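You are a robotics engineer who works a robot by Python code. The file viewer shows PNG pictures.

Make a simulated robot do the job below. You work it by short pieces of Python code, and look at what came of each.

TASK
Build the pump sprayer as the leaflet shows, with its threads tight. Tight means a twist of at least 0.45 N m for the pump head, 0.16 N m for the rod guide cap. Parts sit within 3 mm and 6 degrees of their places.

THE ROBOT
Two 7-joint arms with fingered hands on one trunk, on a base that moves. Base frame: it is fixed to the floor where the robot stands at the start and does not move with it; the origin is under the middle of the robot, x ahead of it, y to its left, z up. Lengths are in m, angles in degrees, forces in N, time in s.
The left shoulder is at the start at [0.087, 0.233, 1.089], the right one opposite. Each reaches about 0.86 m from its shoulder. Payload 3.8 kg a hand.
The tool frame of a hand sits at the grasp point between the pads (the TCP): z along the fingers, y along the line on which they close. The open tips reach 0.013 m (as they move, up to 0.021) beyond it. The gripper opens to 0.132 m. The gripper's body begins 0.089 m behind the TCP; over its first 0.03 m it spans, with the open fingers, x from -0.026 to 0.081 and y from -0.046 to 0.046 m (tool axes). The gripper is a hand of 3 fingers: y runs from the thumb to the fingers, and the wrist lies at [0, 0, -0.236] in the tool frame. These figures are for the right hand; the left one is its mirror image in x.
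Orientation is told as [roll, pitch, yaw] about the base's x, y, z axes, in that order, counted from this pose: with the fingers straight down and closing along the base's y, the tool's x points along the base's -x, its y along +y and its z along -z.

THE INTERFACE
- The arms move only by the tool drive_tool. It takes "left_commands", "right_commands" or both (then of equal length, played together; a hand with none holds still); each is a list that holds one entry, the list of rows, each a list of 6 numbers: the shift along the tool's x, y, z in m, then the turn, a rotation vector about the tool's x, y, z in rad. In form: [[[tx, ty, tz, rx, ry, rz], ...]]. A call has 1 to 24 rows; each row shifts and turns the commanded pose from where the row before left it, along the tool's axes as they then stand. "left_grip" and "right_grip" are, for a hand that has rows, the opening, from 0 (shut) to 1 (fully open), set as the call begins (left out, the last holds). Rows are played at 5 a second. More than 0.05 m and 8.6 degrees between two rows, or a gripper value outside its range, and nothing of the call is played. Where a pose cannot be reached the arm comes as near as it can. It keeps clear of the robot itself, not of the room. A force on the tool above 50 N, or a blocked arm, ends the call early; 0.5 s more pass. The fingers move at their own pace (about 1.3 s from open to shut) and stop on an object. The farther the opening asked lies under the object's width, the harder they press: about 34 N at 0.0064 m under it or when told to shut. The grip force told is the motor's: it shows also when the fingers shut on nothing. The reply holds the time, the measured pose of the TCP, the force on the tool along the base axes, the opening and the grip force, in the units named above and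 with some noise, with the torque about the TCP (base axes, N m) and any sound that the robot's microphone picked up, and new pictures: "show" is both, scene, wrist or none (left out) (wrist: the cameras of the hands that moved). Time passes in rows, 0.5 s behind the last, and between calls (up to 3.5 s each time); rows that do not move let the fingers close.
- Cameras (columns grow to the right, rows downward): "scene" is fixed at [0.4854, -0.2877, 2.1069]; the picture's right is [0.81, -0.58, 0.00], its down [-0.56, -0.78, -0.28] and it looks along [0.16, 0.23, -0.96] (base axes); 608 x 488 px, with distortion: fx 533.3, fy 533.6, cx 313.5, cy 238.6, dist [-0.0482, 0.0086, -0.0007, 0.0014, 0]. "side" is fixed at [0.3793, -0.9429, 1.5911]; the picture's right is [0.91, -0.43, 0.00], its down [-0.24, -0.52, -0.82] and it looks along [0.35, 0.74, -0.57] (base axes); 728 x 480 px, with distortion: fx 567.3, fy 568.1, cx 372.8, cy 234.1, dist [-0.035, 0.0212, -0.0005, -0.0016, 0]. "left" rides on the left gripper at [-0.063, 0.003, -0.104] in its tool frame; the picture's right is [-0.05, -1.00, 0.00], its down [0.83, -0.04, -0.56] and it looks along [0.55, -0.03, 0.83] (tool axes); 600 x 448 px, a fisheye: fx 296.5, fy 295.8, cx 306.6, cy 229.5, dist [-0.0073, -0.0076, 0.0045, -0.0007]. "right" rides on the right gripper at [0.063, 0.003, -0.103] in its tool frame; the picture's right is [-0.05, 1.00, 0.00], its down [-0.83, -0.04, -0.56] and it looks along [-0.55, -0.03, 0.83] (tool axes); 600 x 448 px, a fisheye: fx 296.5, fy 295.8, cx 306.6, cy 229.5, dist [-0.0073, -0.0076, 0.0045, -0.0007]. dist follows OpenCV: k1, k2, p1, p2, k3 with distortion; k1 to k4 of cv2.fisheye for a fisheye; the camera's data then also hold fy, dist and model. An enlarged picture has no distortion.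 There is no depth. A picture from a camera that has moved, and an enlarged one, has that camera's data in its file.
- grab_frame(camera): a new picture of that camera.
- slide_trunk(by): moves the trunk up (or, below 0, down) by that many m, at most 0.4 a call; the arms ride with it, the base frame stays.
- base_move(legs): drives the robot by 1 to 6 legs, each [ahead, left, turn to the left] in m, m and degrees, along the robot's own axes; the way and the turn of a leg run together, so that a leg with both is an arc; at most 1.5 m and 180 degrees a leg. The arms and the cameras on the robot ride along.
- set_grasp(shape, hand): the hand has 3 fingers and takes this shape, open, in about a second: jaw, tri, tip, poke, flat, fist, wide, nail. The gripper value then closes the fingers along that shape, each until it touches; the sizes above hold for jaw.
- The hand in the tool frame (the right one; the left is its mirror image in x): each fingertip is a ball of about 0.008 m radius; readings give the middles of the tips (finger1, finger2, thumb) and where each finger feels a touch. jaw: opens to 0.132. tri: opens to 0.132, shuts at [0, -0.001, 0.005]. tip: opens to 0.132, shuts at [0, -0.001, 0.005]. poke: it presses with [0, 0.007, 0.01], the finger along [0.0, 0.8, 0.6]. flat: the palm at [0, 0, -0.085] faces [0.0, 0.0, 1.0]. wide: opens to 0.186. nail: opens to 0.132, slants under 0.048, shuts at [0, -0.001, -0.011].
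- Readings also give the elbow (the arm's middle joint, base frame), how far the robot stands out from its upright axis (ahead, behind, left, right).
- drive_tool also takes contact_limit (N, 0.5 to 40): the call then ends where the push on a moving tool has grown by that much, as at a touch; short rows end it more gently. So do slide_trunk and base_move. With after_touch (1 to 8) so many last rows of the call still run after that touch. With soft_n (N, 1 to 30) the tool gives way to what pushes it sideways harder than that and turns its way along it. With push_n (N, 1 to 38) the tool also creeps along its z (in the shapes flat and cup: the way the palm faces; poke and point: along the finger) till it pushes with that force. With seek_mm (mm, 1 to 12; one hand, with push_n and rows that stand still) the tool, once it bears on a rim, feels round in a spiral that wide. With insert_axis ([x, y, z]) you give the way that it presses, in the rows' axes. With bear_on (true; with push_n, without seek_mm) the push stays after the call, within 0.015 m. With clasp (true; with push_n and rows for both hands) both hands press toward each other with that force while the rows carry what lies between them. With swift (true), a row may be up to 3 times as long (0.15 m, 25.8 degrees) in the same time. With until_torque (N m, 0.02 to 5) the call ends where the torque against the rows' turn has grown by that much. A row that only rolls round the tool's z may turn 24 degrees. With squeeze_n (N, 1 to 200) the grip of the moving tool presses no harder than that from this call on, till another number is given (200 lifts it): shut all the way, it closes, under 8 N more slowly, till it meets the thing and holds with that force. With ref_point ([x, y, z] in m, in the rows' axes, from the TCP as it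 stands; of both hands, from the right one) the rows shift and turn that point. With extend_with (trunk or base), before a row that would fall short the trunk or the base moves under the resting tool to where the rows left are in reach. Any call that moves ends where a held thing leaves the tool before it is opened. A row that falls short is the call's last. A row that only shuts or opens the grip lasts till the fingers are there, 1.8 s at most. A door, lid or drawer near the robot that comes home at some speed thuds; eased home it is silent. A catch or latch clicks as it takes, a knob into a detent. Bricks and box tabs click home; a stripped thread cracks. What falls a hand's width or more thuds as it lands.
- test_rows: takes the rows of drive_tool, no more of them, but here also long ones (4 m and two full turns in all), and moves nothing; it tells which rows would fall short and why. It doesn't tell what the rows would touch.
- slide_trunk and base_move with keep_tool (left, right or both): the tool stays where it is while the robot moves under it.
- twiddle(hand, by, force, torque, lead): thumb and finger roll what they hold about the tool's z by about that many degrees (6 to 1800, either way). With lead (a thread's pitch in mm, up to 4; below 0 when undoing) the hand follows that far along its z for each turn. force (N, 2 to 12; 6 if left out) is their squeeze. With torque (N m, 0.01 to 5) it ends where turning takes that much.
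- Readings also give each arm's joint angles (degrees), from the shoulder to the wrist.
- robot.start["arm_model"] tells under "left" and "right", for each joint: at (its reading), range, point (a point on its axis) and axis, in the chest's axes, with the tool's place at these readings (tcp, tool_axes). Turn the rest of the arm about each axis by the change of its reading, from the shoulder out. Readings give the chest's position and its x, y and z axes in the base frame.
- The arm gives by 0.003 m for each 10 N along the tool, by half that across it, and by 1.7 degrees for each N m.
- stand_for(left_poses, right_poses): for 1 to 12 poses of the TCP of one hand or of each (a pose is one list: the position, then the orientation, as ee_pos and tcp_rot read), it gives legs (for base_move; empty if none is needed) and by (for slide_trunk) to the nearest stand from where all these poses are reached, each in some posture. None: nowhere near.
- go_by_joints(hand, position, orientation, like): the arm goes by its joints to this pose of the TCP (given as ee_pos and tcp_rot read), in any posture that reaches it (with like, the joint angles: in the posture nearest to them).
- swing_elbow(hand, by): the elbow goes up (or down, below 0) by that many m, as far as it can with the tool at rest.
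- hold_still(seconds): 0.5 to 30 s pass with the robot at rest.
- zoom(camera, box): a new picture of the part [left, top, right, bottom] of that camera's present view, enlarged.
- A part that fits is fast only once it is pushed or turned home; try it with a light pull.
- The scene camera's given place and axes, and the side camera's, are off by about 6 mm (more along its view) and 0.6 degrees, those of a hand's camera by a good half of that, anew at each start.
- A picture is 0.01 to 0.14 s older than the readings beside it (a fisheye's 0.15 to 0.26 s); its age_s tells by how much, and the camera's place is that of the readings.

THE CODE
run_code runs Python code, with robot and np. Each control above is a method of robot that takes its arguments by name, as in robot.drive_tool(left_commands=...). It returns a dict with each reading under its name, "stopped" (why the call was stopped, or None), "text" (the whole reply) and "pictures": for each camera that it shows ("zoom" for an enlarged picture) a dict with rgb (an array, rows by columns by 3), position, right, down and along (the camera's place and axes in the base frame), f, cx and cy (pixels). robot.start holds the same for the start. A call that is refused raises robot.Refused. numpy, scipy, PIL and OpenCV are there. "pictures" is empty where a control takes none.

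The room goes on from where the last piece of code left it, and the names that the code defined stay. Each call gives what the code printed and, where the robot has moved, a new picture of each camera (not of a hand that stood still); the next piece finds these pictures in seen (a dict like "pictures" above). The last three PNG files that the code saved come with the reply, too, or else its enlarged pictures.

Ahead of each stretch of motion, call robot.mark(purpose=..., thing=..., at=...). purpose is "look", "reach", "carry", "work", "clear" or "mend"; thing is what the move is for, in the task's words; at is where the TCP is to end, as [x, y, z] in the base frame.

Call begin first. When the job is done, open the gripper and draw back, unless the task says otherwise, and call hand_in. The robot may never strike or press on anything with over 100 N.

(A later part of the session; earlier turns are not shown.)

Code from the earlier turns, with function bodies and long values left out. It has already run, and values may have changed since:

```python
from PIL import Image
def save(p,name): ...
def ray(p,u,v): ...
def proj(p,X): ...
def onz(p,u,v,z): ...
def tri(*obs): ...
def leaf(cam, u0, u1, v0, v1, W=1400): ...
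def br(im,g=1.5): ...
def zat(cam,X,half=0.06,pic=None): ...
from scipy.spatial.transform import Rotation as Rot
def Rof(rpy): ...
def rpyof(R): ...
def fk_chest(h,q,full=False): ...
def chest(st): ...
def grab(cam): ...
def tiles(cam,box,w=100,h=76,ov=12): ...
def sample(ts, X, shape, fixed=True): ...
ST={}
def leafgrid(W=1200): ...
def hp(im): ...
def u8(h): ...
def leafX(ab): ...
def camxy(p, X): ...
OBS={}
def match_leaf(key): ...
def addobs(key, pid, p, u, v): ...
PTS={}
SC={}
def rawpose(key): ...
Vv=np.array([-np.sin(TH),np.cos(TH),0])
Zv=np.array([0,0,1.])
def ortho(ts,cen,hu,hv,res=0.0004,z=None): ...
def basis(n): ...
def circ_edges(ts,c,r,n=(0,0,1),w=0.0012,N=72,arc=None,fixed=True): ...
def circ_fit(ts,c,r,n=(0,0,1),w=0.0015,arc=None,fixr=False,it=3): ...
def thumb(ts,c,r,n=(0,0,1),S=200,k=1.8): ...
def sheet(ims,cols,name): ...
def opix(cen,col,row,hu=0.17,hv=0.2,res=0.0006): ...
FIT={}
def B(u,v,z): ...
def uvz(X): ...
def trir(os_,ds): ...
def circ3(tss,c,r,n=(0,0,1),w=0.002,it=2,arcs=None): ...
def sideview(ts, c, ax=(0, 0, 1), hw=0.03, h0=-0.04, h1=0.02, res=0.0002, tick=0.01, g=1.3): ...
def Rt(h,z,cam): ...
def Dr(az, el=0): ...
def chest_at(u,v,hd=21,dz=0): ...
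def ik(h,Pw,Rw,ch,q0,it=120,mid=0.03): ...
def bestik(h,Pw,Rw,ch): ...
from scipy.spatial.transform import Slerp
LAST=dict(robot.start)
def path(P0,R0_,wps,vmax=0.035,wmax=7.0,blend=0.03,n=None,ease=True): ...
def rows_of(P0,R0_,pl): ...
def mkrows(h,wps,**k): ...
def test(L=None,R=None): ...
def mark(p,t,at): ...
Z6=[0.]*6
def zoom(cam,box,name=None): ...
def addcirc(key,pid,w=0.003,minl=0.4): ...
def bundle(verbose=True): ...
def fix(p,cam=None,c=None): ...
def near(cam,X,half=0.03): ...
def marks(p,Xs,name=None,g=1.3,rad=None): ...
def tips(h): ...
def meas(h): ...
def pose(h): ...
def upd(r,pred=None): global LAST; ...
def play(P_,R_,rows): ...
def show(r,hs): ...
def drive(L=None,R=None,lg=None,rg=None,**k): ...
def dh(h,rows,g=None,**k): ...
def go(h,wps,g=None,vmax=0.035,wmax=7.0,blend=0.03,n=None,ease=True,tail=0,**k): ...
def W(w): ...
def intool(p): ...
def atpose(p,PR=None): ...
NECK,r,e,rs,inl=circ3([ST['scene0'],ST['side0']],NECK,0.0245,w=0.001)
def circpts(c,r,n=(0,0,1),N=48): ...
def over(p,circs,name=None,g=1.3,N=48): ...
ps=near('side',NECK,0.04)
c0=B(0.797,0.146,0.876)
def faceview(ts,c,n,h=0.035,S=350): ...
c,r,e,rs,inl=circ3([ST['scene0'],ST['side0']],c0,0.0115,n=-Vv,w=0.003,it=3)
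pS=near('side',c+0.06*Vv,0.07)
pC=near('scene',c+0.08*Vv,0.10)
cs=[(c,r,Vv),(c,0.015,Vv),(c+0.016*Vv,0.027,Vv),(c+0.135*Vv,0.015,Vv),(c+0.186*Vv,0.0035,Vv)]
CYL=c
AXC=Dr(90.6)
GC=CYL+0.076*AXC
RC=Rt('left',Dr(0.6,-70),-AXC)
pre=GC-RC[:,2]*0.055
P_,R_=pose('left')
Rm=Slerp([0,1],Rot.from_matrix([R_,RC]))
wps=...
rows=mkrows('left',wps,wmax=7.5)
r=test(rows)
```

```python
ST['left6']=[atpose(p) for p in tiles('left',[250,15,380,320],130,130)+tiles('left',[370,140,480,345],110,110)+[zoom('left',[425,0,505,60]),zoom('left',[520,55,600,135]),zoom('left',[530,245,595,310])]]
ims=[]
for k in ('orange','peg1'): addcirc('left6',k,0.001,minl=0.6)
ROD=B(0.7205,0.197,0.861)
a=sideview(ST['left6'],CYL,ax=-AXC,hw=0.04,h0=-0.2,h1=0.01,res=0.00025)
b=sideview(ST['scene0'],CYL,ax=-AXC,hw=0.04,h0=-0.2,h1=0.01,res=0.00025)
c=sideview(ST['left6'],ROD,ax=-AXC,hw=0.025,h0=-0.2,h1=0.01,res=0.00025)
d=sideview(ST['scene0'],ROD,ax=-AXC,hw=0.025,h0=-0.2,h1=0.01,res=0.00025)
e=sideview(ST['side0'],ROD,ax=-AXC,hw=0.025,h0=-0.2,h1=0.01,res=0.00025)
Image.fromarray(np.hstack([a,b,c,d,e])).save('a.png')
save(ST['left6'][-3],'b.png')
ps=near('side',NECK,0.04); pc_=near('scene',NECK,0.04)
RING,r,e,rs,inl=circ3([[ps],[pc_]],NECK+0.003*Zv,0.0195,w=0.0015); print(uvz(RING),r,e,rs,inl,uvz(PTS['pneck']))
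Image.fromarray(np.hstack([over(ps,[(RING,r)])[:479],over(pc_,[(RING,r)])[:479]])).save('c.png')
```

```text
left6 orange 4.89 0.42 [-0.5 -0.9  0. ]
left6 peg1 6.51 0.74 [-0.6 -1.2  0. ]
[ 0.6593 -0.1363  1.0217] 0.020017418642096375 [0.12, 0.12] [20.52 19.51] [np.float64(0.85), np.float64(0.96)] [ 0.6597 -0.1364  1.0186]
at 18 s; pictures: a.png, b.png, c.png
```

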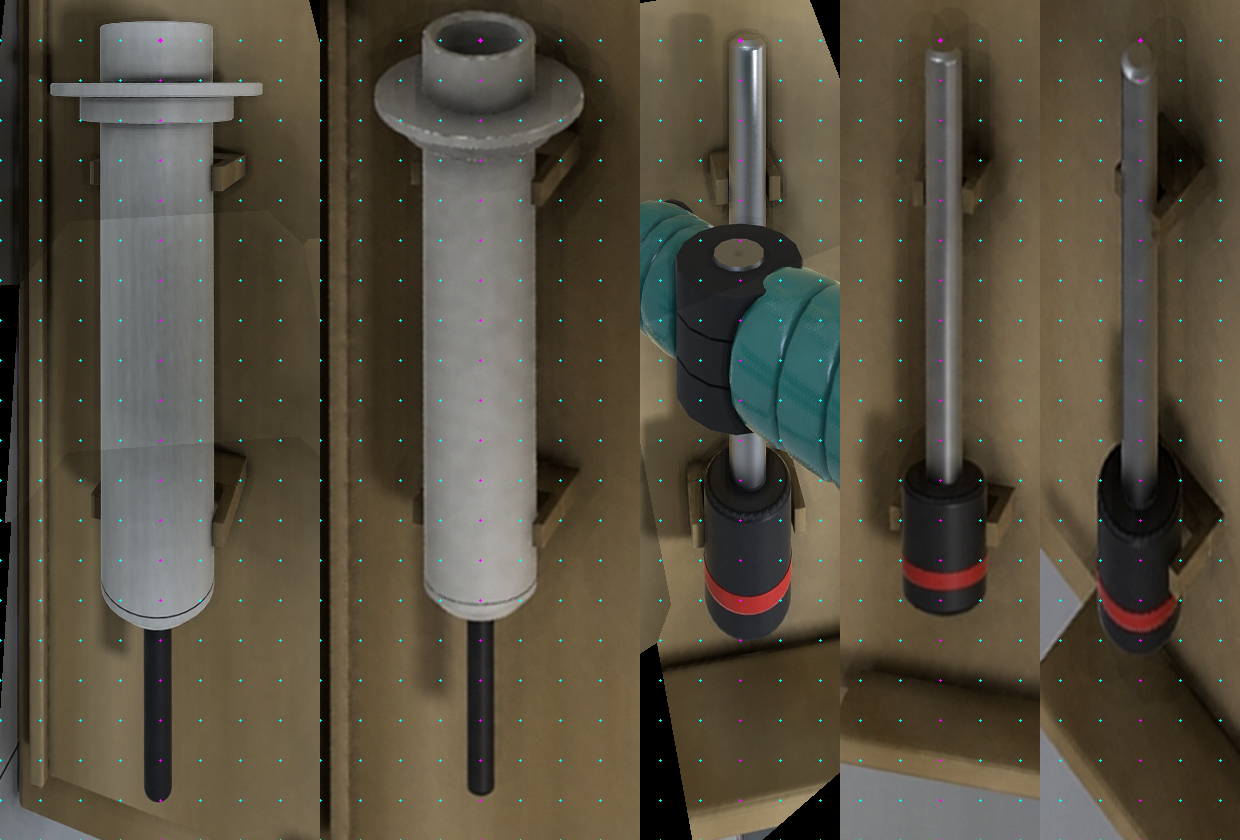

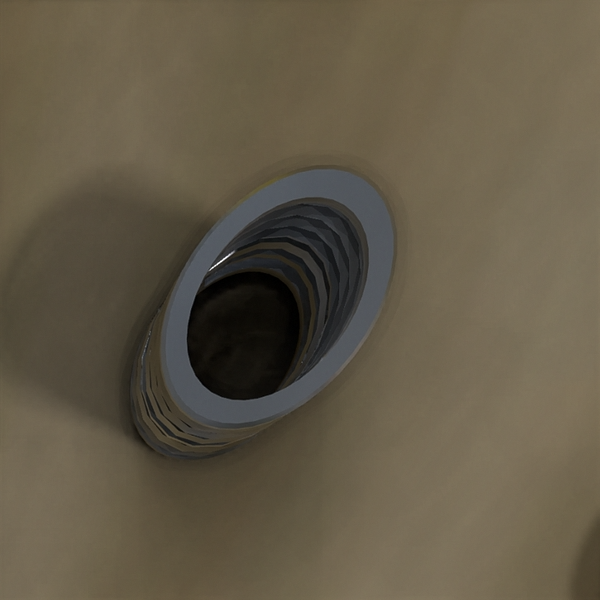

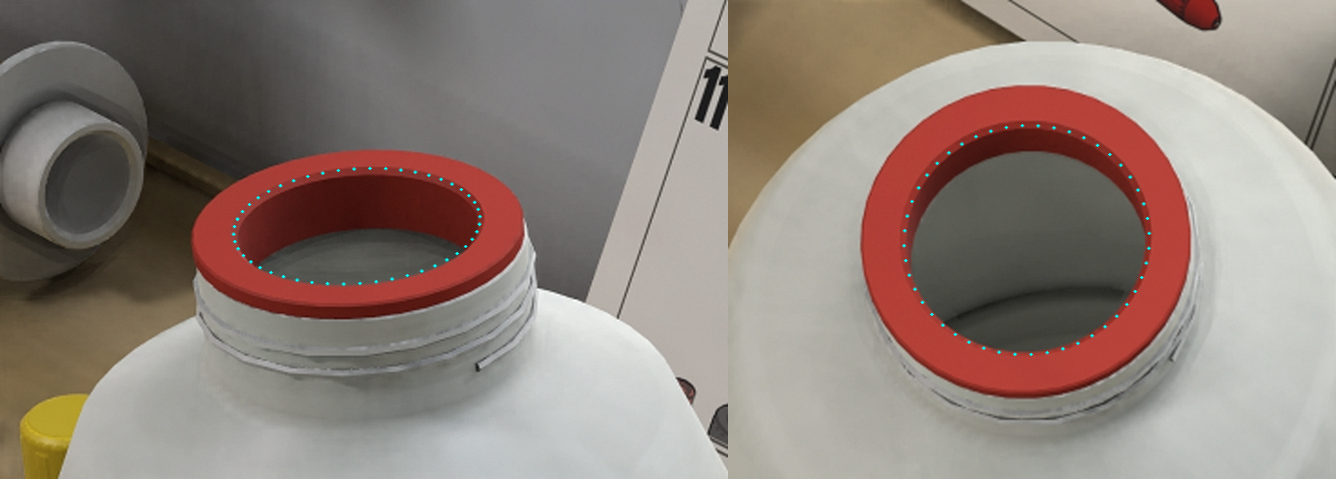

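```python
c,rf,inl=circ_fit(ST['left6'],PTS['porange']+B(-0.0006,-0.0012,0.0008),0.012,w=0.0008); print(uvz(c-PTS['porange']),rf,inl)
ims=[thumb(ST['left6'],c,rf,S=200)]
for k in ('scene0','side0','left0','left2','left3','left4','left6'):
    c0=FIT['orange','left0'][0]*0+PTS['porange']+0.0008*Zv
    try:
        c,rf,inl=circ_fit(ST[k],c0,0.012,w=0.0015,it=4); print(k,uvz(c-c0),rf,inl); ims.append(thumb(ST[k],c,rf,S=200,k=1.4))
        OBS[k].pop('porange',None) if k in('left3','left4','left6') else None
        if inl>0.6: OBS[k]['porangeT']=camxy(fix(ST[k][0]),c)[0]
    except Exception as e: print(k,e)
sp0=B(0.7245,0.1235,0.868)
for k in ('scene0','side0','left0','left6'):
    c,rf,inl=circ_fit(ST[k],sp0,0.0095,w=0.003,it=4); print(k,uvz(c),rf,inl); ims.append(thumb(ST[k],c,rf,S=200))
sheet(ims,6,'a.png')
bundle()
```

```text
[-0.0002 -0.0022  0.0008] 0.012065412151491258 0.9583333333333334
scene0 [-0.     -0.0001  0.    ] 0.011917120121750464 0.6944444444444444
side0 [-0.0004 -0.0002  0.    ] 0.012036040361642806 0.5277777777777778
left0 [-0.0001 -0.      0.    ] 0.011973616123717098 0.9722222222222223
left2 [ 0.0001 -0.0001  0.    ] 0.011981962726584118 0.9583333333333334
left3 [ 0.     -0.0006  0.    ] 0.012008376495259218 0.7777777777777778
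left4 [-0.0001 -0.0003  0.    ] 0.011983853952674706 0.9861111111111112
left6 [-0.0002 -0.0022  0.    ] 0.012068426130404507 0.9583333333333334
scene0 [0.7223 0.1214 0.868 ] 0.00810049402617692 0.26388888888888884
side0 [0.7236 0.1231 0.868 ] 0.008343892336861468 0.33333333333333337
left0 [0.7238 0.1247 0.868 ] 0.008868974384120216 0.2638888888888889
left6 [0.7241 0.1226 0.868 ] 0.00890474660938239 0.4444444444444444
scene [-3.4 -4.9  1.9] [ 0.51 -0.14 -0.76] sd [1.6 1.8 1.8] [0.09 0.07 0.09]
side [-1.2 -2.3  2.3] [0.18 0.02 0.04] sd [1.8 1.8 1.9] [0.09 0.07 0.09]
left [ 2.1 -1.1 -1.8] [ 0.17 -0.16 -0.07] sd [0.6 1.  1. ] [0.11 0.11 0.09]
right [-0.9 -1.1  1.9] [ 0.18 -0.17  0.26] sd [1.1 1.1 1.1] [0.1  0.09 0.1 ]
scene0 205 med 0.03 max 0.72 mm
side0 197 med 0.03 max 1.92 mm
right0 139 med 0.05 max 1.97 mm [-0.3  0.5  0.5] [ 0.03 -0.03  0.07]
left0 5 med 0.09 max 0.12 mm [ 1.  -0.3  0.1] [0.03 0.12 0.05]
right2 89 med 0.03 max 0.24 mm [ 0.3 -0.6 -0.3] [-0.01  0.01 -0.03]
left2 4 med 0.10 max 0.13 mm [-0.9  0.   0.4] [-0.01 -0.05 -0.01]
left3 2 med 0.08 max 0.09 mm [-0.1 -0.9  0.1] [0.03 0.01 0.01]
left4 53 med 0.03 max 0.47 mm [ 0.1  1.  -1.5] [-0.02 -0.09 -0.06]
left6 2 med 0.06 max 0.07 mm [0.1 0.1 0.3] [-0.   -0.01 -0.  ]
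lthumb0 [-0.2 -0.3  0.3]
rthumb0 [0.5 0.1 0.2]
at 18 s; pictures: a.png
```

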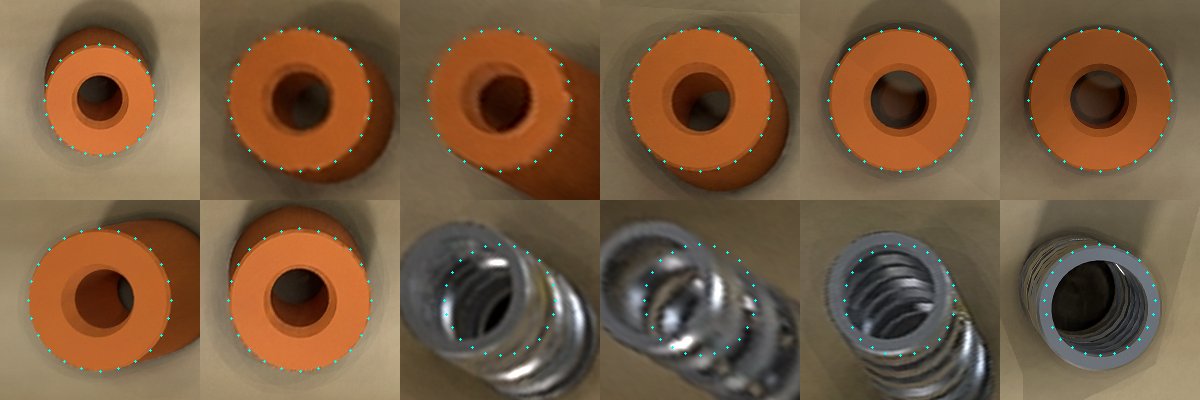

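```python
sp=[B(0.7239,0.1274,0.868),B(0.7266,0.1299,0.868),B(0.7248,0.1267,0.868),B(0.7233,0.1231,0.868)]
ks=('scene0','side0','left0','left6'); os_=[fix(ST[k][0])['position'] for k in ks]
c,e=trir(os_,[a-o for a,o in zip(sp,os_)]); print(uvz(c),e)
SPR,r,e,rs,inl=circ3([ST[k] for k in ks],c,0.0102,w=0.001); print(uvz(SPR),r,e,rs,inl)
tg=GC+B(0.0002,0,0)-RC[:,2]*0.004
mark('reach','pump cylinder',tg)
go('left',[(tg,RC)],g=W(0.046),vmax=0.018,squeeze_n=25)
dh('left',[Z6],0,squeeze_n=25); print(LAST['left_fingertips'])
```

```text
[0.7231 0.1249 0.8716] [0.88, 0.43, 0.74, 1.25]
[0.7226 0.1246 0.8714] 0.009786054267207557 [0.42, 0.33, 0.27, 0.13] [9.58 9.98 9.78 9.81] [np.float64(0.68), np.float64(0.53), np.float64(0.68), np.float64(0.96)]
left t 19.3 uvz [0.7952 0.2208 0.8787] rot [20.1, 0.0, -68.4] F [ 0.5 -0.5 -0.1] M [-0.   -0.01  0.05] w 0.0457 g 0.0 q [100.6, 86.3, -74.4, 81.2, -88.0, 66.5, -159.2]
left t 20.6 uvz [0.7956 0.2207 0.8788] rot [20.1, 0.0, -68.4] F [ 0.6 -0.4  0.1] M [0.02 0.02 0.01] w 0.0224 g 25.0 q [100.7, 86.3, -74.4, 81.2, -88.0, 66.5, -159.2]
  | left_mean force: [0.47, -0.17, 0.14]
  | left_touch: [[-0.012, 0.0115, 0.0055], [0.0122, 0.0123, 0.0049], [-0.0004, -0.015, 0.0035]]
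  | right_mean force: [-0.04, -0.26, 0.18]
[[-0.0119, 0.0173, 0.0052], [0.012, 0.0181, 0.0052], [0.0003, -0.0214, 0.0044]]
at 21 s; pictures: scene, left, side
```

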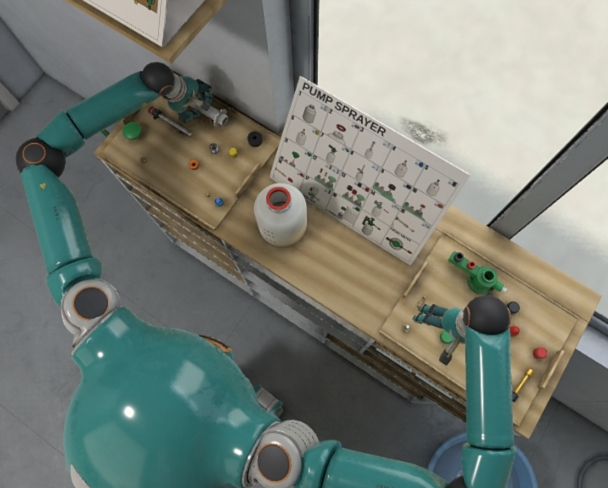

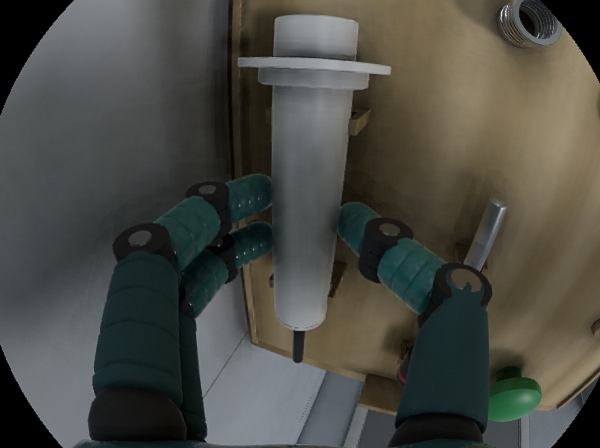

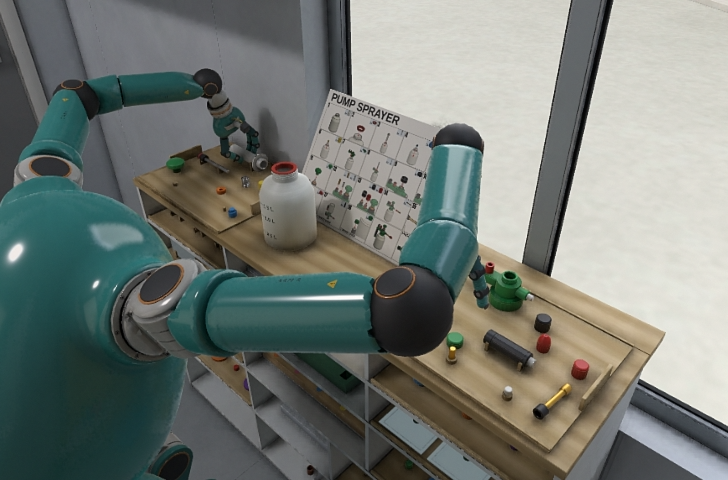

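```python
RH=Rt('left',Dr(-65),Zv)
offc=np.array([0,-0.0015,0.0045])
P_,R_=pose('left')
hov=RING-RH@offc; hov[2]=1.147
Rm=Slerp([0,1],Rot.from_matrix([R_,RH]))
wps=[(P_+B(-0.004,0,0.04),R_,0.02),(B(0.735,0.15,1.02),Rm(0.35).as_matrix()),(B(0.67,0.0,1.14),Rm(0.8).as_matrix()),(hov+0.004*Zv,RH)]
rows=mkrows('left',wps,wmax=7.5); print(len(rows)); r=test(rows)
pl=path(P_,R_,wps,wmax=7.5)
for Pn,Rn in pl: print(uvz(Pn+Rn@[0.112,0,0.004]).round(3),uvz(Pn+Rn@[-0.076,0,0.004]).round(3))
mark('carry','pump cylinder',hov)
if 'every row' in r['text']: dh('left',rows)
```

```text
17
every row is in reach
left fingertips at the last pose, as now bent (base frame): [[0.678, 0.123, 1.164], [0.678, 0.123, 1.14], [0.65, 0.096, 1.152]]
[0.795 0.333 0.885] [0.797 0.145 0.885]
[0.792 0.332 0.904] [0.794 0.144 0.905]
[0.785 0.323 0.919] [0.787 0.136 0.932]
[0.772 0.306 0.929] [0.775 0.121 0.964]
[0.758 0.285 0.939] [0.762 0.106 0.998]
[0.745 0.263 0.949] [0.749 0.093 1.031]
[0.732 0.235 0.96 ] [0.736 0.078 1.062]
[0.721 0.203 0.97 ] [0.725 0.059 1.09 ]
[0.71  0.168 0.981] [0.714 0.039 1.118]
[0.699 0.132 0.993] [0.703 0.02  1.145]
[0.688 0.094 1.007] [0.691 0.002 1.17 ]
[0.677 0.056 1.021] [ 0.68  -0.016  1.195]
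[0.67  0.016 1.031] [ 0.672 -0.038  1.211]
[ 0.667 -0.027  1.033] [ 0.668 -0.065  1.217]
[ 0.664 -0.07   1.035] [ 0.665 -0.093  1.222]
[ 0.662 -0.113  1.038] [ 0.662 -0.121  1.225]
[ 0.66  -0.135  1.039] [ 0.66  -0.135  1.227]
left t 24.5 uvz [ 0.6588 -0.1308  1.1518] rot [-115.6, -89.9, 71.9] F [-1.3 -0.6 -0.5] M [ 0.04  0.03 -0.01] w 0.0224 g 25.4 q [88.4, 96.3, -48.2, 127.2, 0.5, 9.0, -166.2]
  | left_touch: [[-0.0115, 0.0126, 0.0052], [0.0109, 0.0129, 0.0053], [-0.0002, -0.0146, 0.0044]]
at 24 s; pictures: scene, left, side
```

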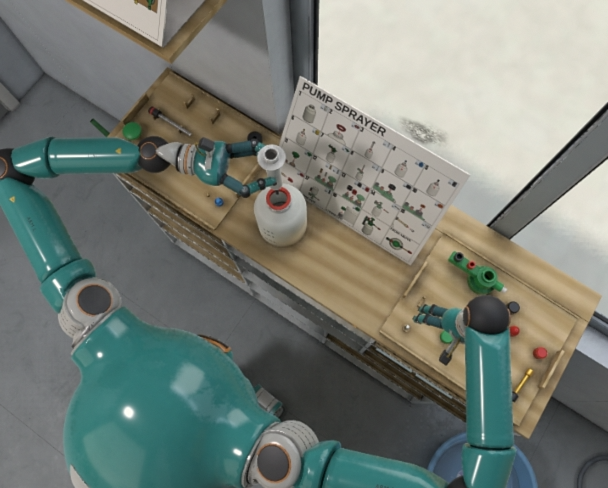

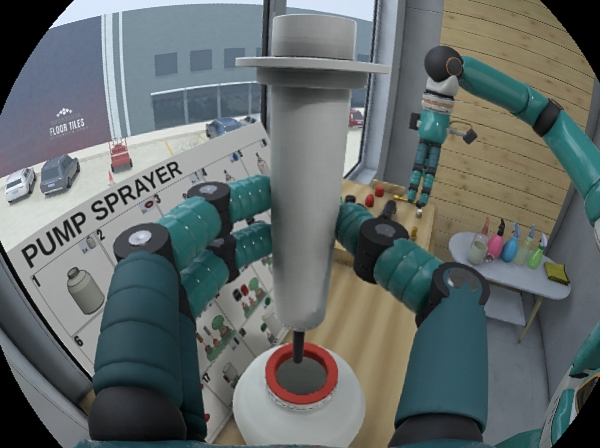

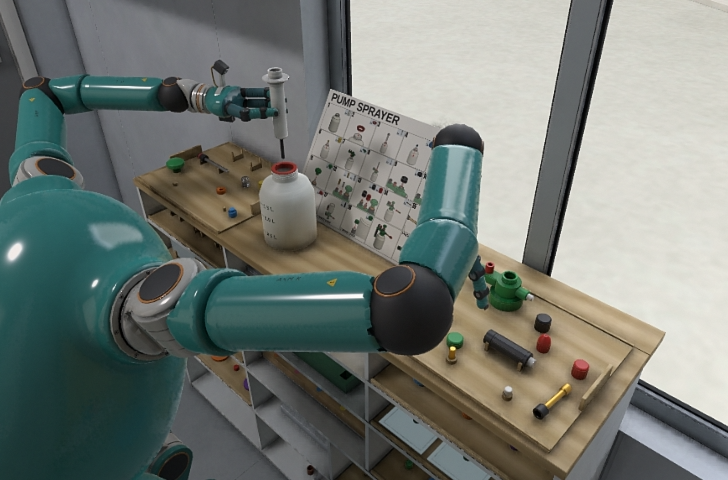

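```python
P_,R_=pose('left')
top0=P_+R_@np.array([-0.076,-0.0015,0.0045])
ps=near('side',top0,0.04); pc_=near('scene',top0,0.04)
TOP,r,e,rs,inl=circ3([[ps],[pc_]],top0,0.0112,w=0.002,it=3); print(uvz(TOP),r,e,rs,inl,uvz(top0))
p2=near('side',top0-0.1*Zv,0.12)
vv=B(*uvz(RING)[:2],TOP[2])
a=sideview([p2],vv,hw=0.035,h0=-0.22,h1=0.02,res=0.0003); b=sideview([near('scene',top0-0.1*Zv,0.08)],vv,hw=0.035,h0=-0.22,h1=0.02,res=0.0003); c=sideview([atpose(p) for p in tiles('left',[230,0,400,420],170,170)],vv,hw=0.035,h0=-0.22,h1=0.02,res=0.0003)
Image.fromarray(np.hstack([a,b,c])).save('a.png')
Image.fromarray(np.hstack([over(ps,[(TOP,r),(TOP,0.014)])[:479],over(pc_,[(TOP,r),(TOP,0.014)])[:479]])).save('b.png')
ST['left7']=[atpose(p) for p in tiles('left',[10,110,280,440],130,130)]
match_leaf('left7'); bundle()
```

```text
[ 0.6617 -0.1336  1.2267] 0.012290318431336555 [0.09, 0.09] [12.31 12.27] [np.float64(0.46), np.float64(0.5)] [ 0.6594 -0.1354  1.2278]
left7 479 70 [0.1089 0.246 ]
scene [-4.  -5.   2.5] [ 0.48 -0.12 -0.72] sd [1.5 1.4 1.6] [0.07 0.07 0.06]
side [-2.3 -2.4  2.4] [0.13 0.06 0.06] sd [1.6 1.5 1.8] [0.06 0.07 0.07]
left [ 1.6 -2.  -1.3] [ 0.07 -0.15  0.  ] sd [0.6 0.5 0.6] [0.08 0.07 0.07]
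right [-0.8 -1.8  2. ] [ 0.2  -0.22  0.27] sd [1.1 0.9 0.9] [0.09 0.08 0.08]
scene0 205 med 0.04 max 0.75 mm
side0 197 med 0.03 max 1.74 mm
right0 139 med 0.05 max 2.14 mm [-0.3  0.6  0.5] [ 0.03 -0.03  0.06]
left0 5 med 0.12 max 0.14 mm [ 1.  -0.2  0.1] [0.03 0.12 0.04]
right2 89 med 0.03 max 0.26 mm [ 0.2 -0.7 -0.4] [-0.    0.   -0.03]
left2 4 med 0.10 max 0.13 mm [-0.7  0.1  0.5] [-0.01 -0.04 -0.01]
left3 2 med 0.09 max 0.11 mm [ 0.2 -0.7  0.3] [0.02 0.02 0.01]
left4 53 med 0.03 max 0.51 mm [ 0.3  1.4 -1.3] [ 0.02 -0.09 -0.07]
left6 2 med 0.18 max 0.18 mm [0.6 0.  0.5] [ 0.01 -0.01 -0.  ]
left7 70 med 0.03 max 0.25 mm [-1.4 -0.4 -0.4] [-0.07 -0.02  0.03]
lthumb0 [-0.4 -0.3 -0.1]
rthumb0 [0.2 0.  0. ]
at 24 s; pictures: a.png, b.png
```

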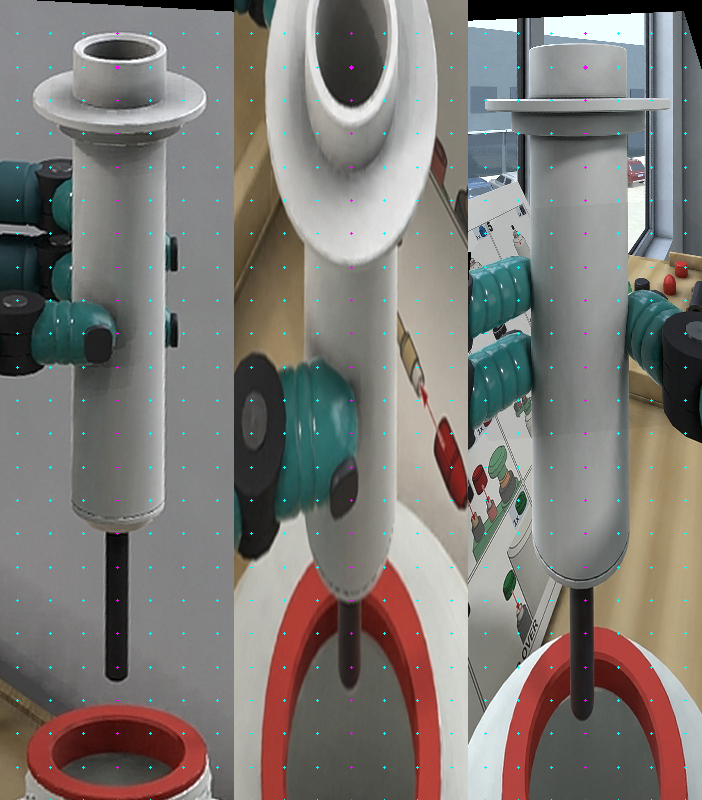

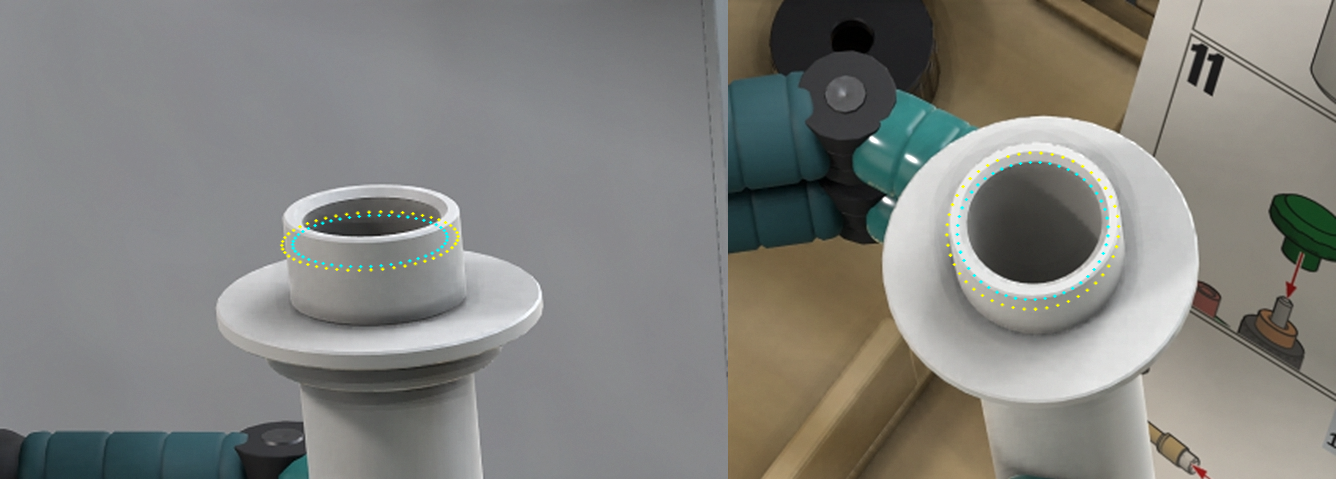

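```python
TOP,r,e,rs,inl=circ3([[ps],[pc_]],TOP+B(-0.001,-0.001,0.005),0.0112,w=0.001,it=2); print(uvz(TOP),r,e,rs,inl)
RING,_,_,_,_=circ3([[near('side',RING,0.04)],[near('scene',RING,0.04)]],RING,0.02,w=0.001); print(uvz(RING))
P_,R_=pose('left'); dl=B(-0.0005,-0.0008,1.056-P_[2])
RR0=Rt('right',-Zv,Dr(180))
tr=RING.copy(); tr[2]=1.168
Rr=mkrows('right',[(B(0.62,-0.45,1.12),RR0),(B(0.65,-0.22,1.175),RR0),(tr,RR0,0.025)])
Lr=mkrows('left',[(P_+dl,None)],vmax=0.015); print(len(Lr),len(Rr)); Lr+= [Z6]*(len(Rr)-len(Lr))
r=test(Lr,Rr)
if 'every row' in r['text']:
    mark('carry','pump cylinder',P_+dl)
    drive(Lr,Rr,rg=W(0.05))
```

```text
[ 0.661  -0.1349  1.2315] 0.011451478315117336 [0.11, 0.11] [12.03 10.87] [np.float64(0.43), np.float64(0.99)]
[ 0.6591 -0.1368  1.0212]
8 17
every row is in reach
left fingertips at the last pose, as now bent (base frame): [[0.678, 0.122, 1.068], [0.678, 0.122, 1.044], [0.651, 0.095, 1.056]]
right fingertips at the last pose, as now bent (base frame): [[0.626, 0.174, 1.162], [0.649, 0.182, 1.162], [0.691, 0.039, 1.163]]
left t 28.3 uvz [ 0.658  -0.1323  1.056 ] rot [-132.9, -89.9, 89.3] F [-0.3  0.7  0. ] M [ 0.03 -0.01 -0.01] w 0.0224 g 24.8 q [58.1, 83.9, -28.1, 128.2, -31.0, 8.2, -152.0]
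right t 28.3 uvz [ 0.6592 -0.1364  1.1681] rot [0.1, 0.2, 20.7] F [ 0.4  0.3 -1.2] M [0.   0.03 0.  ] w 0.0505 g 0.1 q [155.1, 19.5, -85.1, 37.0, 122.3, -111.7, -34.1]
  | left_touch: [[-0.0115, 0.0132, 0.0045], [0.011, 0.0126, 0.0054], [0.0006, -0.0135, 0.0044]]
at 28 s; pictures: scene, right, left, side, 275_zoom.png, 277_zoom.png
```

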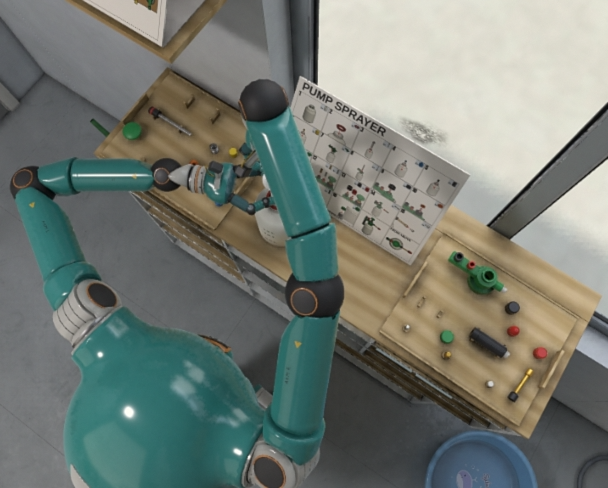

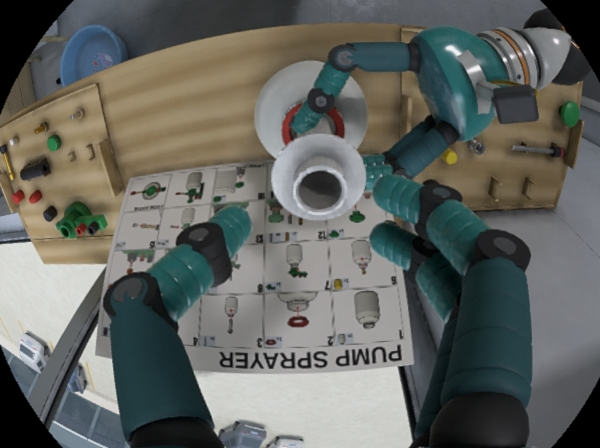

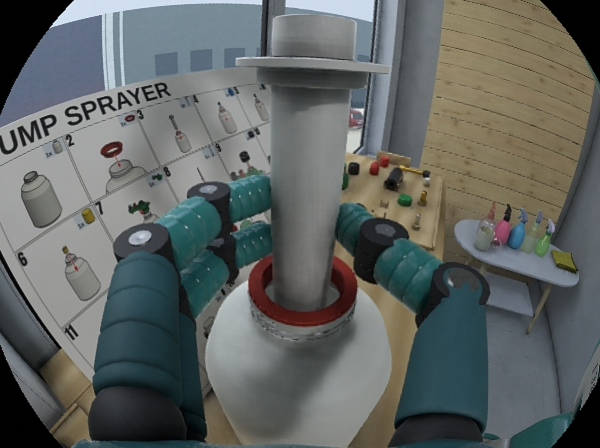

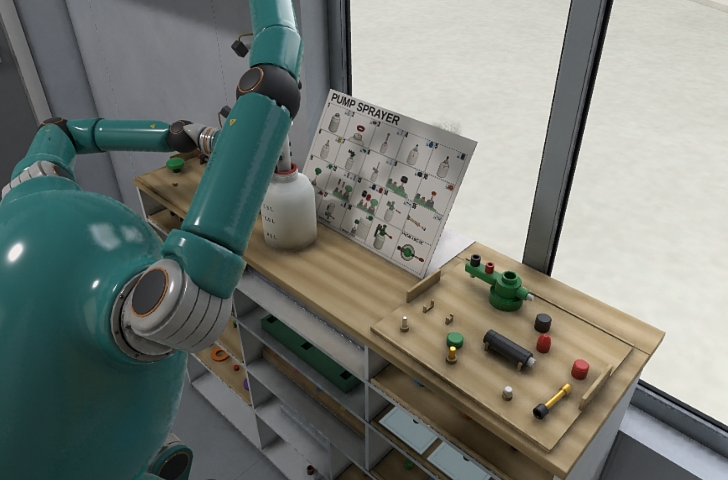

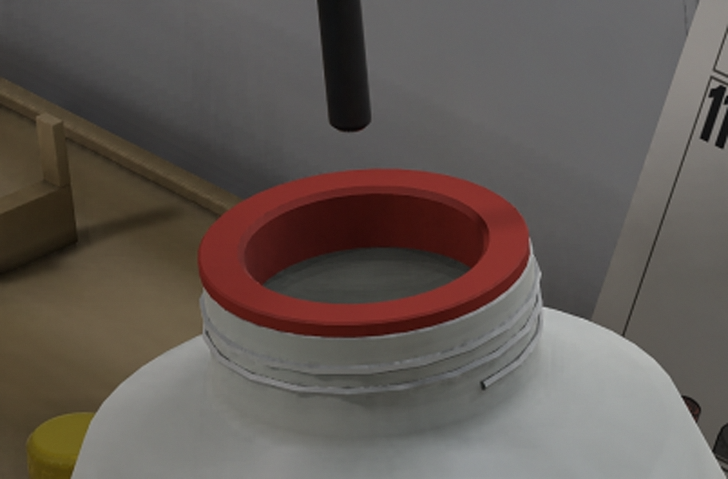

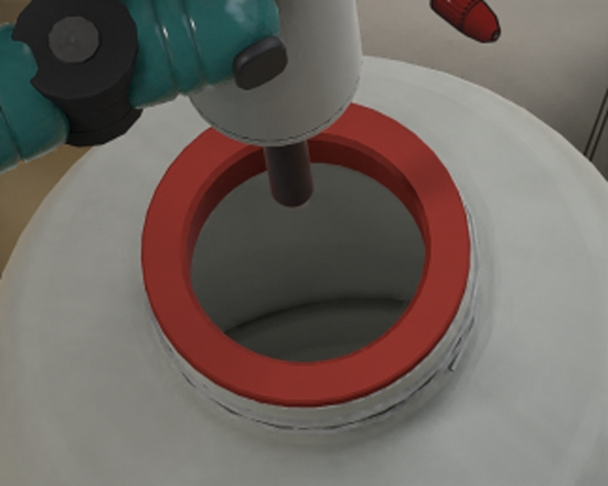

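```python
def station(key,h,box,w=130):
    ST[key]=[atpose(p) for p in tiles(h,box,w,w)]
station('right3','right',[95,150,420,380]); match_leaf('right3')
station('left8','left',[0,65,280,440]); match_leaf('left8')
ST['right3']+=[atpose(near('right',PTS[k],0.03)) for k in ('pgcap','pblk','pyellow')]
ims=[]
for k in ('gcap','blk'): addcirc('right3',k,0.001,minl=0.6)
bundle()
def hz(h,X,half=0.03,key=None):
    p=atpose(near(h,X,half))
    if key in SC: p['sc']=SC[key]
    return p
t0=RING+0.114*Zv
pr=hz('right',t0,0.035,'right3'); pl=hz('left',t0-0.015*Zv,0.035,'left8')
c,rf,inl=circ_fit([pr],t0,0.011,w=0.002); print(uvz(c),rf,inl)
Image.fromarray(np.hstack([over(pr,[(c,rf),(c,0.0138),(c-0.015*Zv,0.0265)]),over(pl,[(c,0.0138),(c-0.015*Zv,0.0265),(c-0.0245*Zv,0.019)])])).save('a.png')
```

```text
right3 837 117 [0.1482 0.1697]
left8 443 73 [0.1186 0.1766]
right3 gcap 13.04 0.42 [0.4 0.3 0. ]
right3 blk 11.83 0.31 [0.2 0.6 0. ]
scene [-3.8 -4.4  0.6] [ 0.49 -0.11 -0.78] sd [1.4 1.3 1.6] [0.06 0.07 0.05]
side [-1.2 -1.7  0.2] [0.14 0.03 0.01] sd [1.5 1.3 1.8] [0.06 0.06 0.06]
left [ 1.5 -1.8 -0.7] [ 0.13 -0.12 -0.03] sd [0.6 0.5 0.6] [0.07 0.06 0.07]
right [-2.6 -2.2  2.2] [ 0.17 -0.19  0.23] sd [1.  0.7 0.7] [0.08 0.07 0.07]
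scene0 205 med 0.04 max 0.65 mm
side0 197 med 0.03 max 1.72 mm
right0 139 med 0.05 max 2.37 mm [0.5 0.4 0.1] [ 0.02 -0.01  0.06]
left0 5 med 0.11 max 0.18 mm [ 1.1 -0.   0.1] [0.01 0.12 0.03]
right2 89 med 0.03 max 0.27 mm [ 1.  -0.3 -0.2] [-0.   -0.   -0.03]
left2 4 med 0.11 max 0.14 mm [-1.   0.1  0.4] [-0.01 -0.05 -0.01]
left3 2 med 0.10 max 0.11 mm [-0.1 -0.9  0.3] [0.03 0.02 0.01]
left4 53 med 0.04 max 0.52 mm [ 0.4  1.2 -1.8] [ 0.01 -0.08 -0.07]
left6 2 med 0.20 max 0.22 mm [0.7 0.2 0.6] [ 0.01 -0.   -0.  ]
left7 70 med 0.03 max 0.24 mm [-1.3 -0.5 -1.2] [-0.11 -0.07  0.04]
right3 117 med 0.02 max 0.24 mm [-3.4 -0.3  0.3] [ 0.01 -0.01  0.01]
left8 73 med 0.02 max 0.11 mm [ 0.1 -0.1  1. ] [ 0.07  0.06 -0.01]
lthumb0 [-0.9 -0.6 -0.4]
rthumb0 [-0.1 -0.1 -0.3]
[ 0.6593 -0.1356  1.1352] 0.010823694926326188 1.0
at 28 s; pictures: a.png
```

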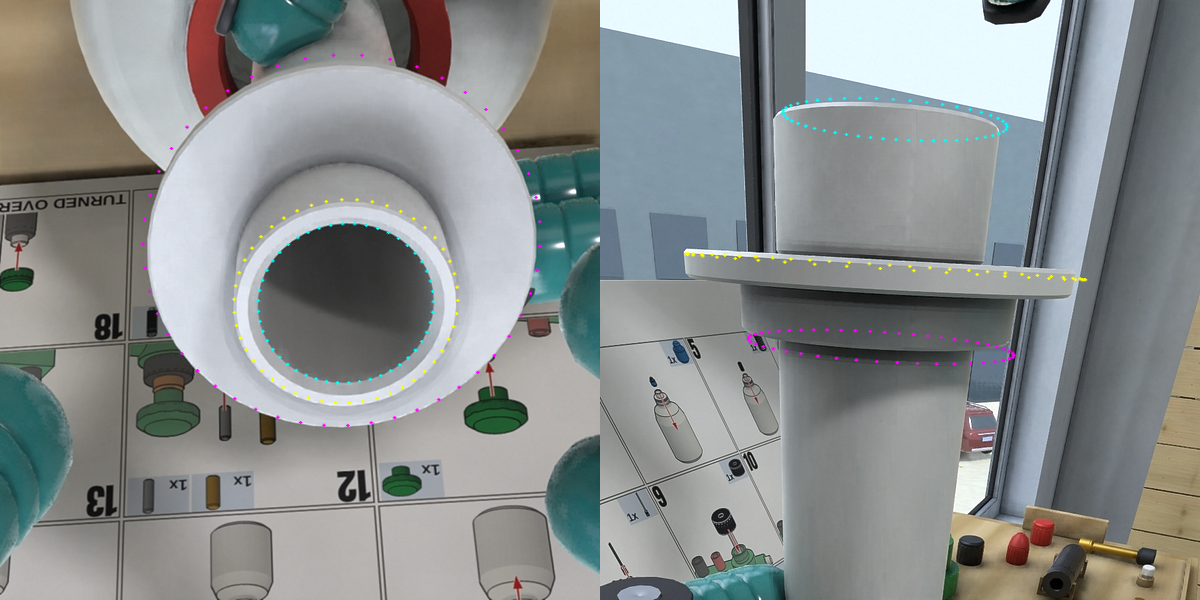

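```python
pr2=zoom('right',[190,130,450,300]); q=intool(pr2)
marks(q,np.array(LAST['right_fingertips']),'a.png',rad=0.008)
pl2=zoom('left',[190,130,450,300]); marks(intool(pl2),np.array(LAST['left_fingertips']),'b.png',rad=0.008)
def true_pose(key):
    # tool pose that a calibrated station implies
    p=fix(ST[key][0]); h=p['cam']; t=fix(intool(ST[key][0]))
    Rw=np.stack([p['right'],p['down'],p['along']],1); Rc=np.stack([t['right'],t['down'],t['along']],1)
    R_=Rw@Rc.T; return p['position']-R_@t['position'],R_
Pt,Rtt=true_pose('right3'); print(uvz(Pt),Rtt.T@(c-Pt))
```

```text
[ 0.6589 -0.1398  1.1676] [-0.0004  0.0041  0.0324]
at 28 s; pictures: a.png, b.png
```

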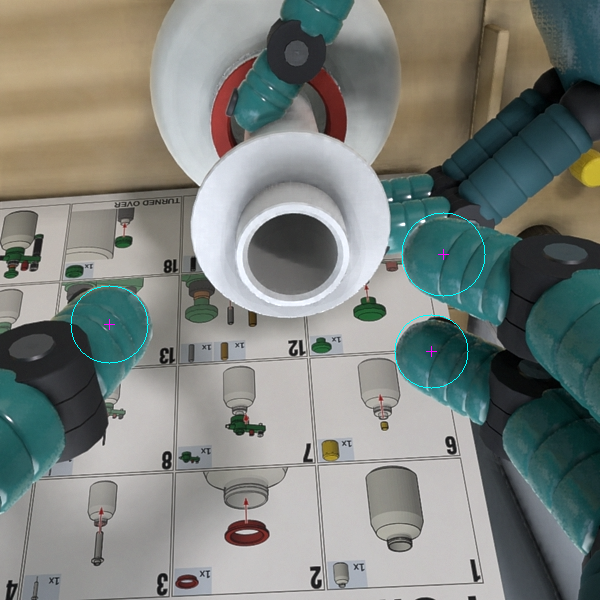

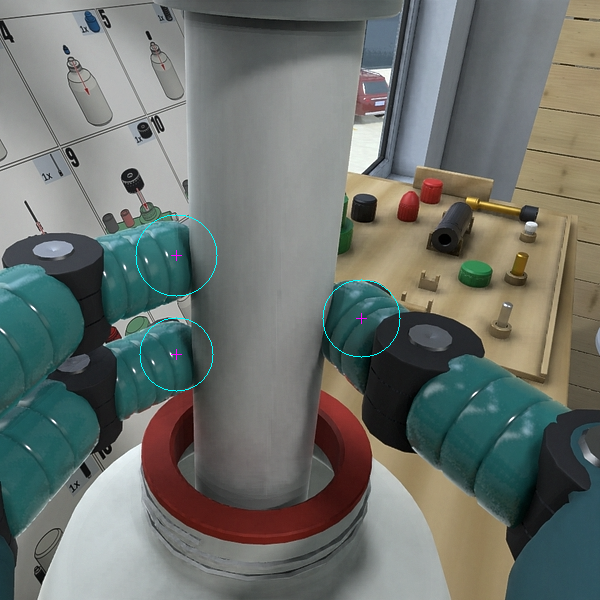

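```python
P_,R_=pose('right'); tg=P_+R_@np.array([-0.0004,0.0022,0.0325])
mark('reach','pump cylinder',tg)
go('right',[(P_+R_@np.array([-0.0004,0.0022,0.015]),None),(tg,None)],g=W(0.042),vmax=0.012,blend=0.005)
dh('right',[Z6],0,squeeze_n=20); print(LAST['right_fingertips'])
```

```text
right t 29.4 uvz [ 0.6597 -0.1345  1.1355] rot [0.1, -0.2, 21.0] F [-0.2  1.6  0. ] M [-0.04 -0.    0.01] w 0.0405 g 0.1 q [153.2, 23.1, -87.3, 47.5, 124.2, -105.5, -29.8]
  | left_touch: [[-0.0124, 0.0136, 0.0048], [0.0121, 0.0133, 0.0049], [0.0001, -0.015, 0.0041]]
right t 30.6 uvz [ 0.6599 -0.1348  1.1354] rot [0.0, -0.1, 21.0] F [ 0.2 -0.7 -0.1] M [-0.   -0.01 -0.04] w 0.0299 g 20.2 q [153.2, 23.1, -87.3, 47.4, 124.2, -105.6, -29.8]
  | left_mean force: [-0.33, -0.2, -0.65]
  | left_touch: [[-0.0125, 0.0128, 0.0041], [0.0129, 0.0134, 0.0055], [-0.0006, -0.014, 0.0041]]
  | right_mean force: [0.04, -0.15, 0.45]
  | right_touch: [[0.007, 0.022, 0.0144], [-0.0067, 0.0214, 0.0143], [-0.0025, -0.0279, 0.0141]]
[[0.0117, 0.0233, 0.0065], [-0.0123, 0.0227, 0.0066], [0.0003, -0.0253, 0.0037]]
at 31 s; pictures: scene, right, left, side
```

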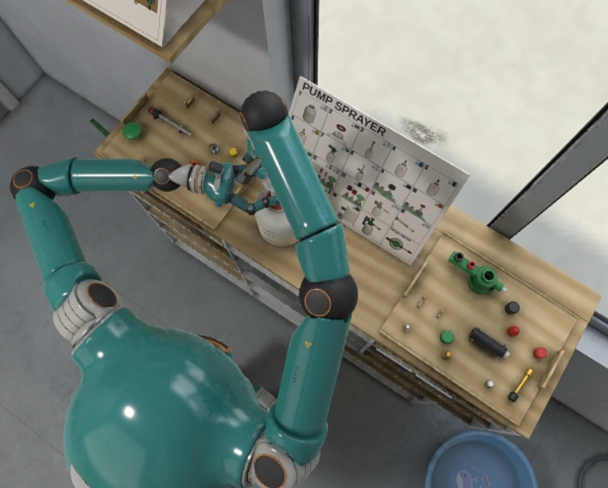

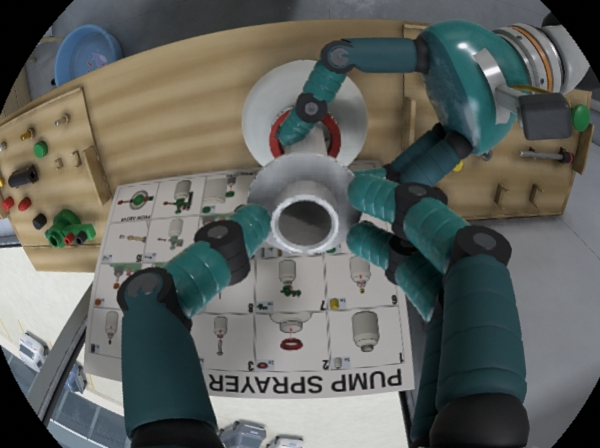

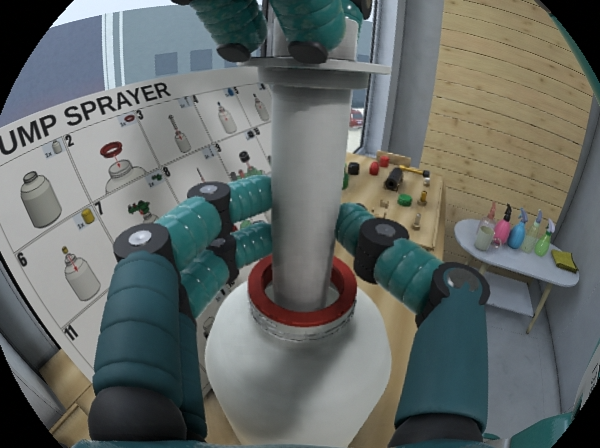

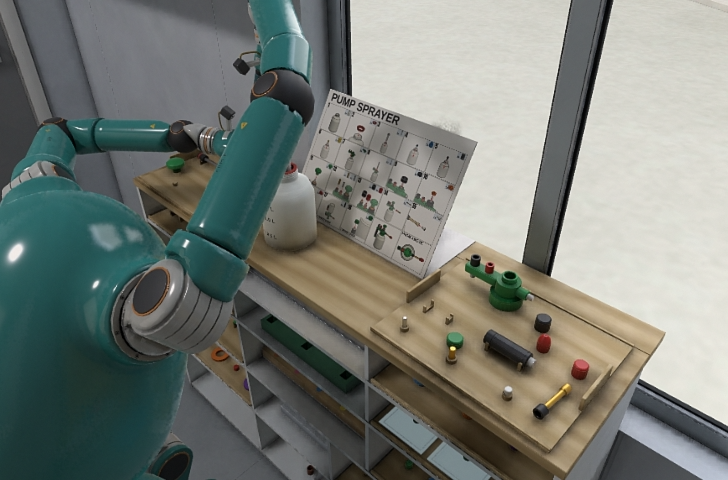

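```python
zoom('left',[180,0,420,130],'a.png'); zoom('right',[220,140,400,280],'b.png')
mark('mend','pump cylinder',pose('right')[0]+0.0025*Zv)
dh('right',[[0,0,-0.0015,0,0,0],[0,0,-0.001,0,0,0]],W(0.038))
dh('right',[Z6],0,squeeze_n=20); print(LAST['right_fingertips'])
```

```text
right t 31.5 uvz [ 0.6596 -0.1345  1.1378] rot [0.1, -0.1, 21.0] F [-0.3  0.   0. ] M [0.01 0.02 0.01] w 0.0379 g 0.1 q [153.4, 22.9, -87.2, 46.8, 124.2, -106.0, -30.1]
  | left_touch: [[-0.0118, 0.0122, 0.0056], [0.0124, 0.014, 0.005], [0.0004, -0.0133, 0.0041]]
right t 32.8 uvz [ 0.6597 -0.1344  1.1378] rot [0.1, -0.1, 21.0] F [-0.2  0.5  0.5] M [ 0.03 -0.01  0.01] w 0.0206 g 12.3 q [153.4, 22.9, -87.2, 46.7, 124.2, -105.9, -30.1]
  | left_mean force: [0.05, 0.28, -0.51]
  | left_touch: [[-0.0115, 0.0133, 0.0048], [0.0112, 0.0118, 0.0043], [-0.0005, -0.014, 0.0038]]
  | right_mean force: [0.1, -0.28, 0.17]
  | right_touch: [[0.0087, 0.0114, 0.0056], [-0.0073, 0.01, 0.0044], [-0.0012, -0.0142, 0.0042]]
[[0.0122, 0.0165, 0.0052], [-0.0119, 0.0146, 0.0052], [0.0008, -0.022, 0.0047]]
at 33 s; pictures: scene, right, side, a.png, b.png
```

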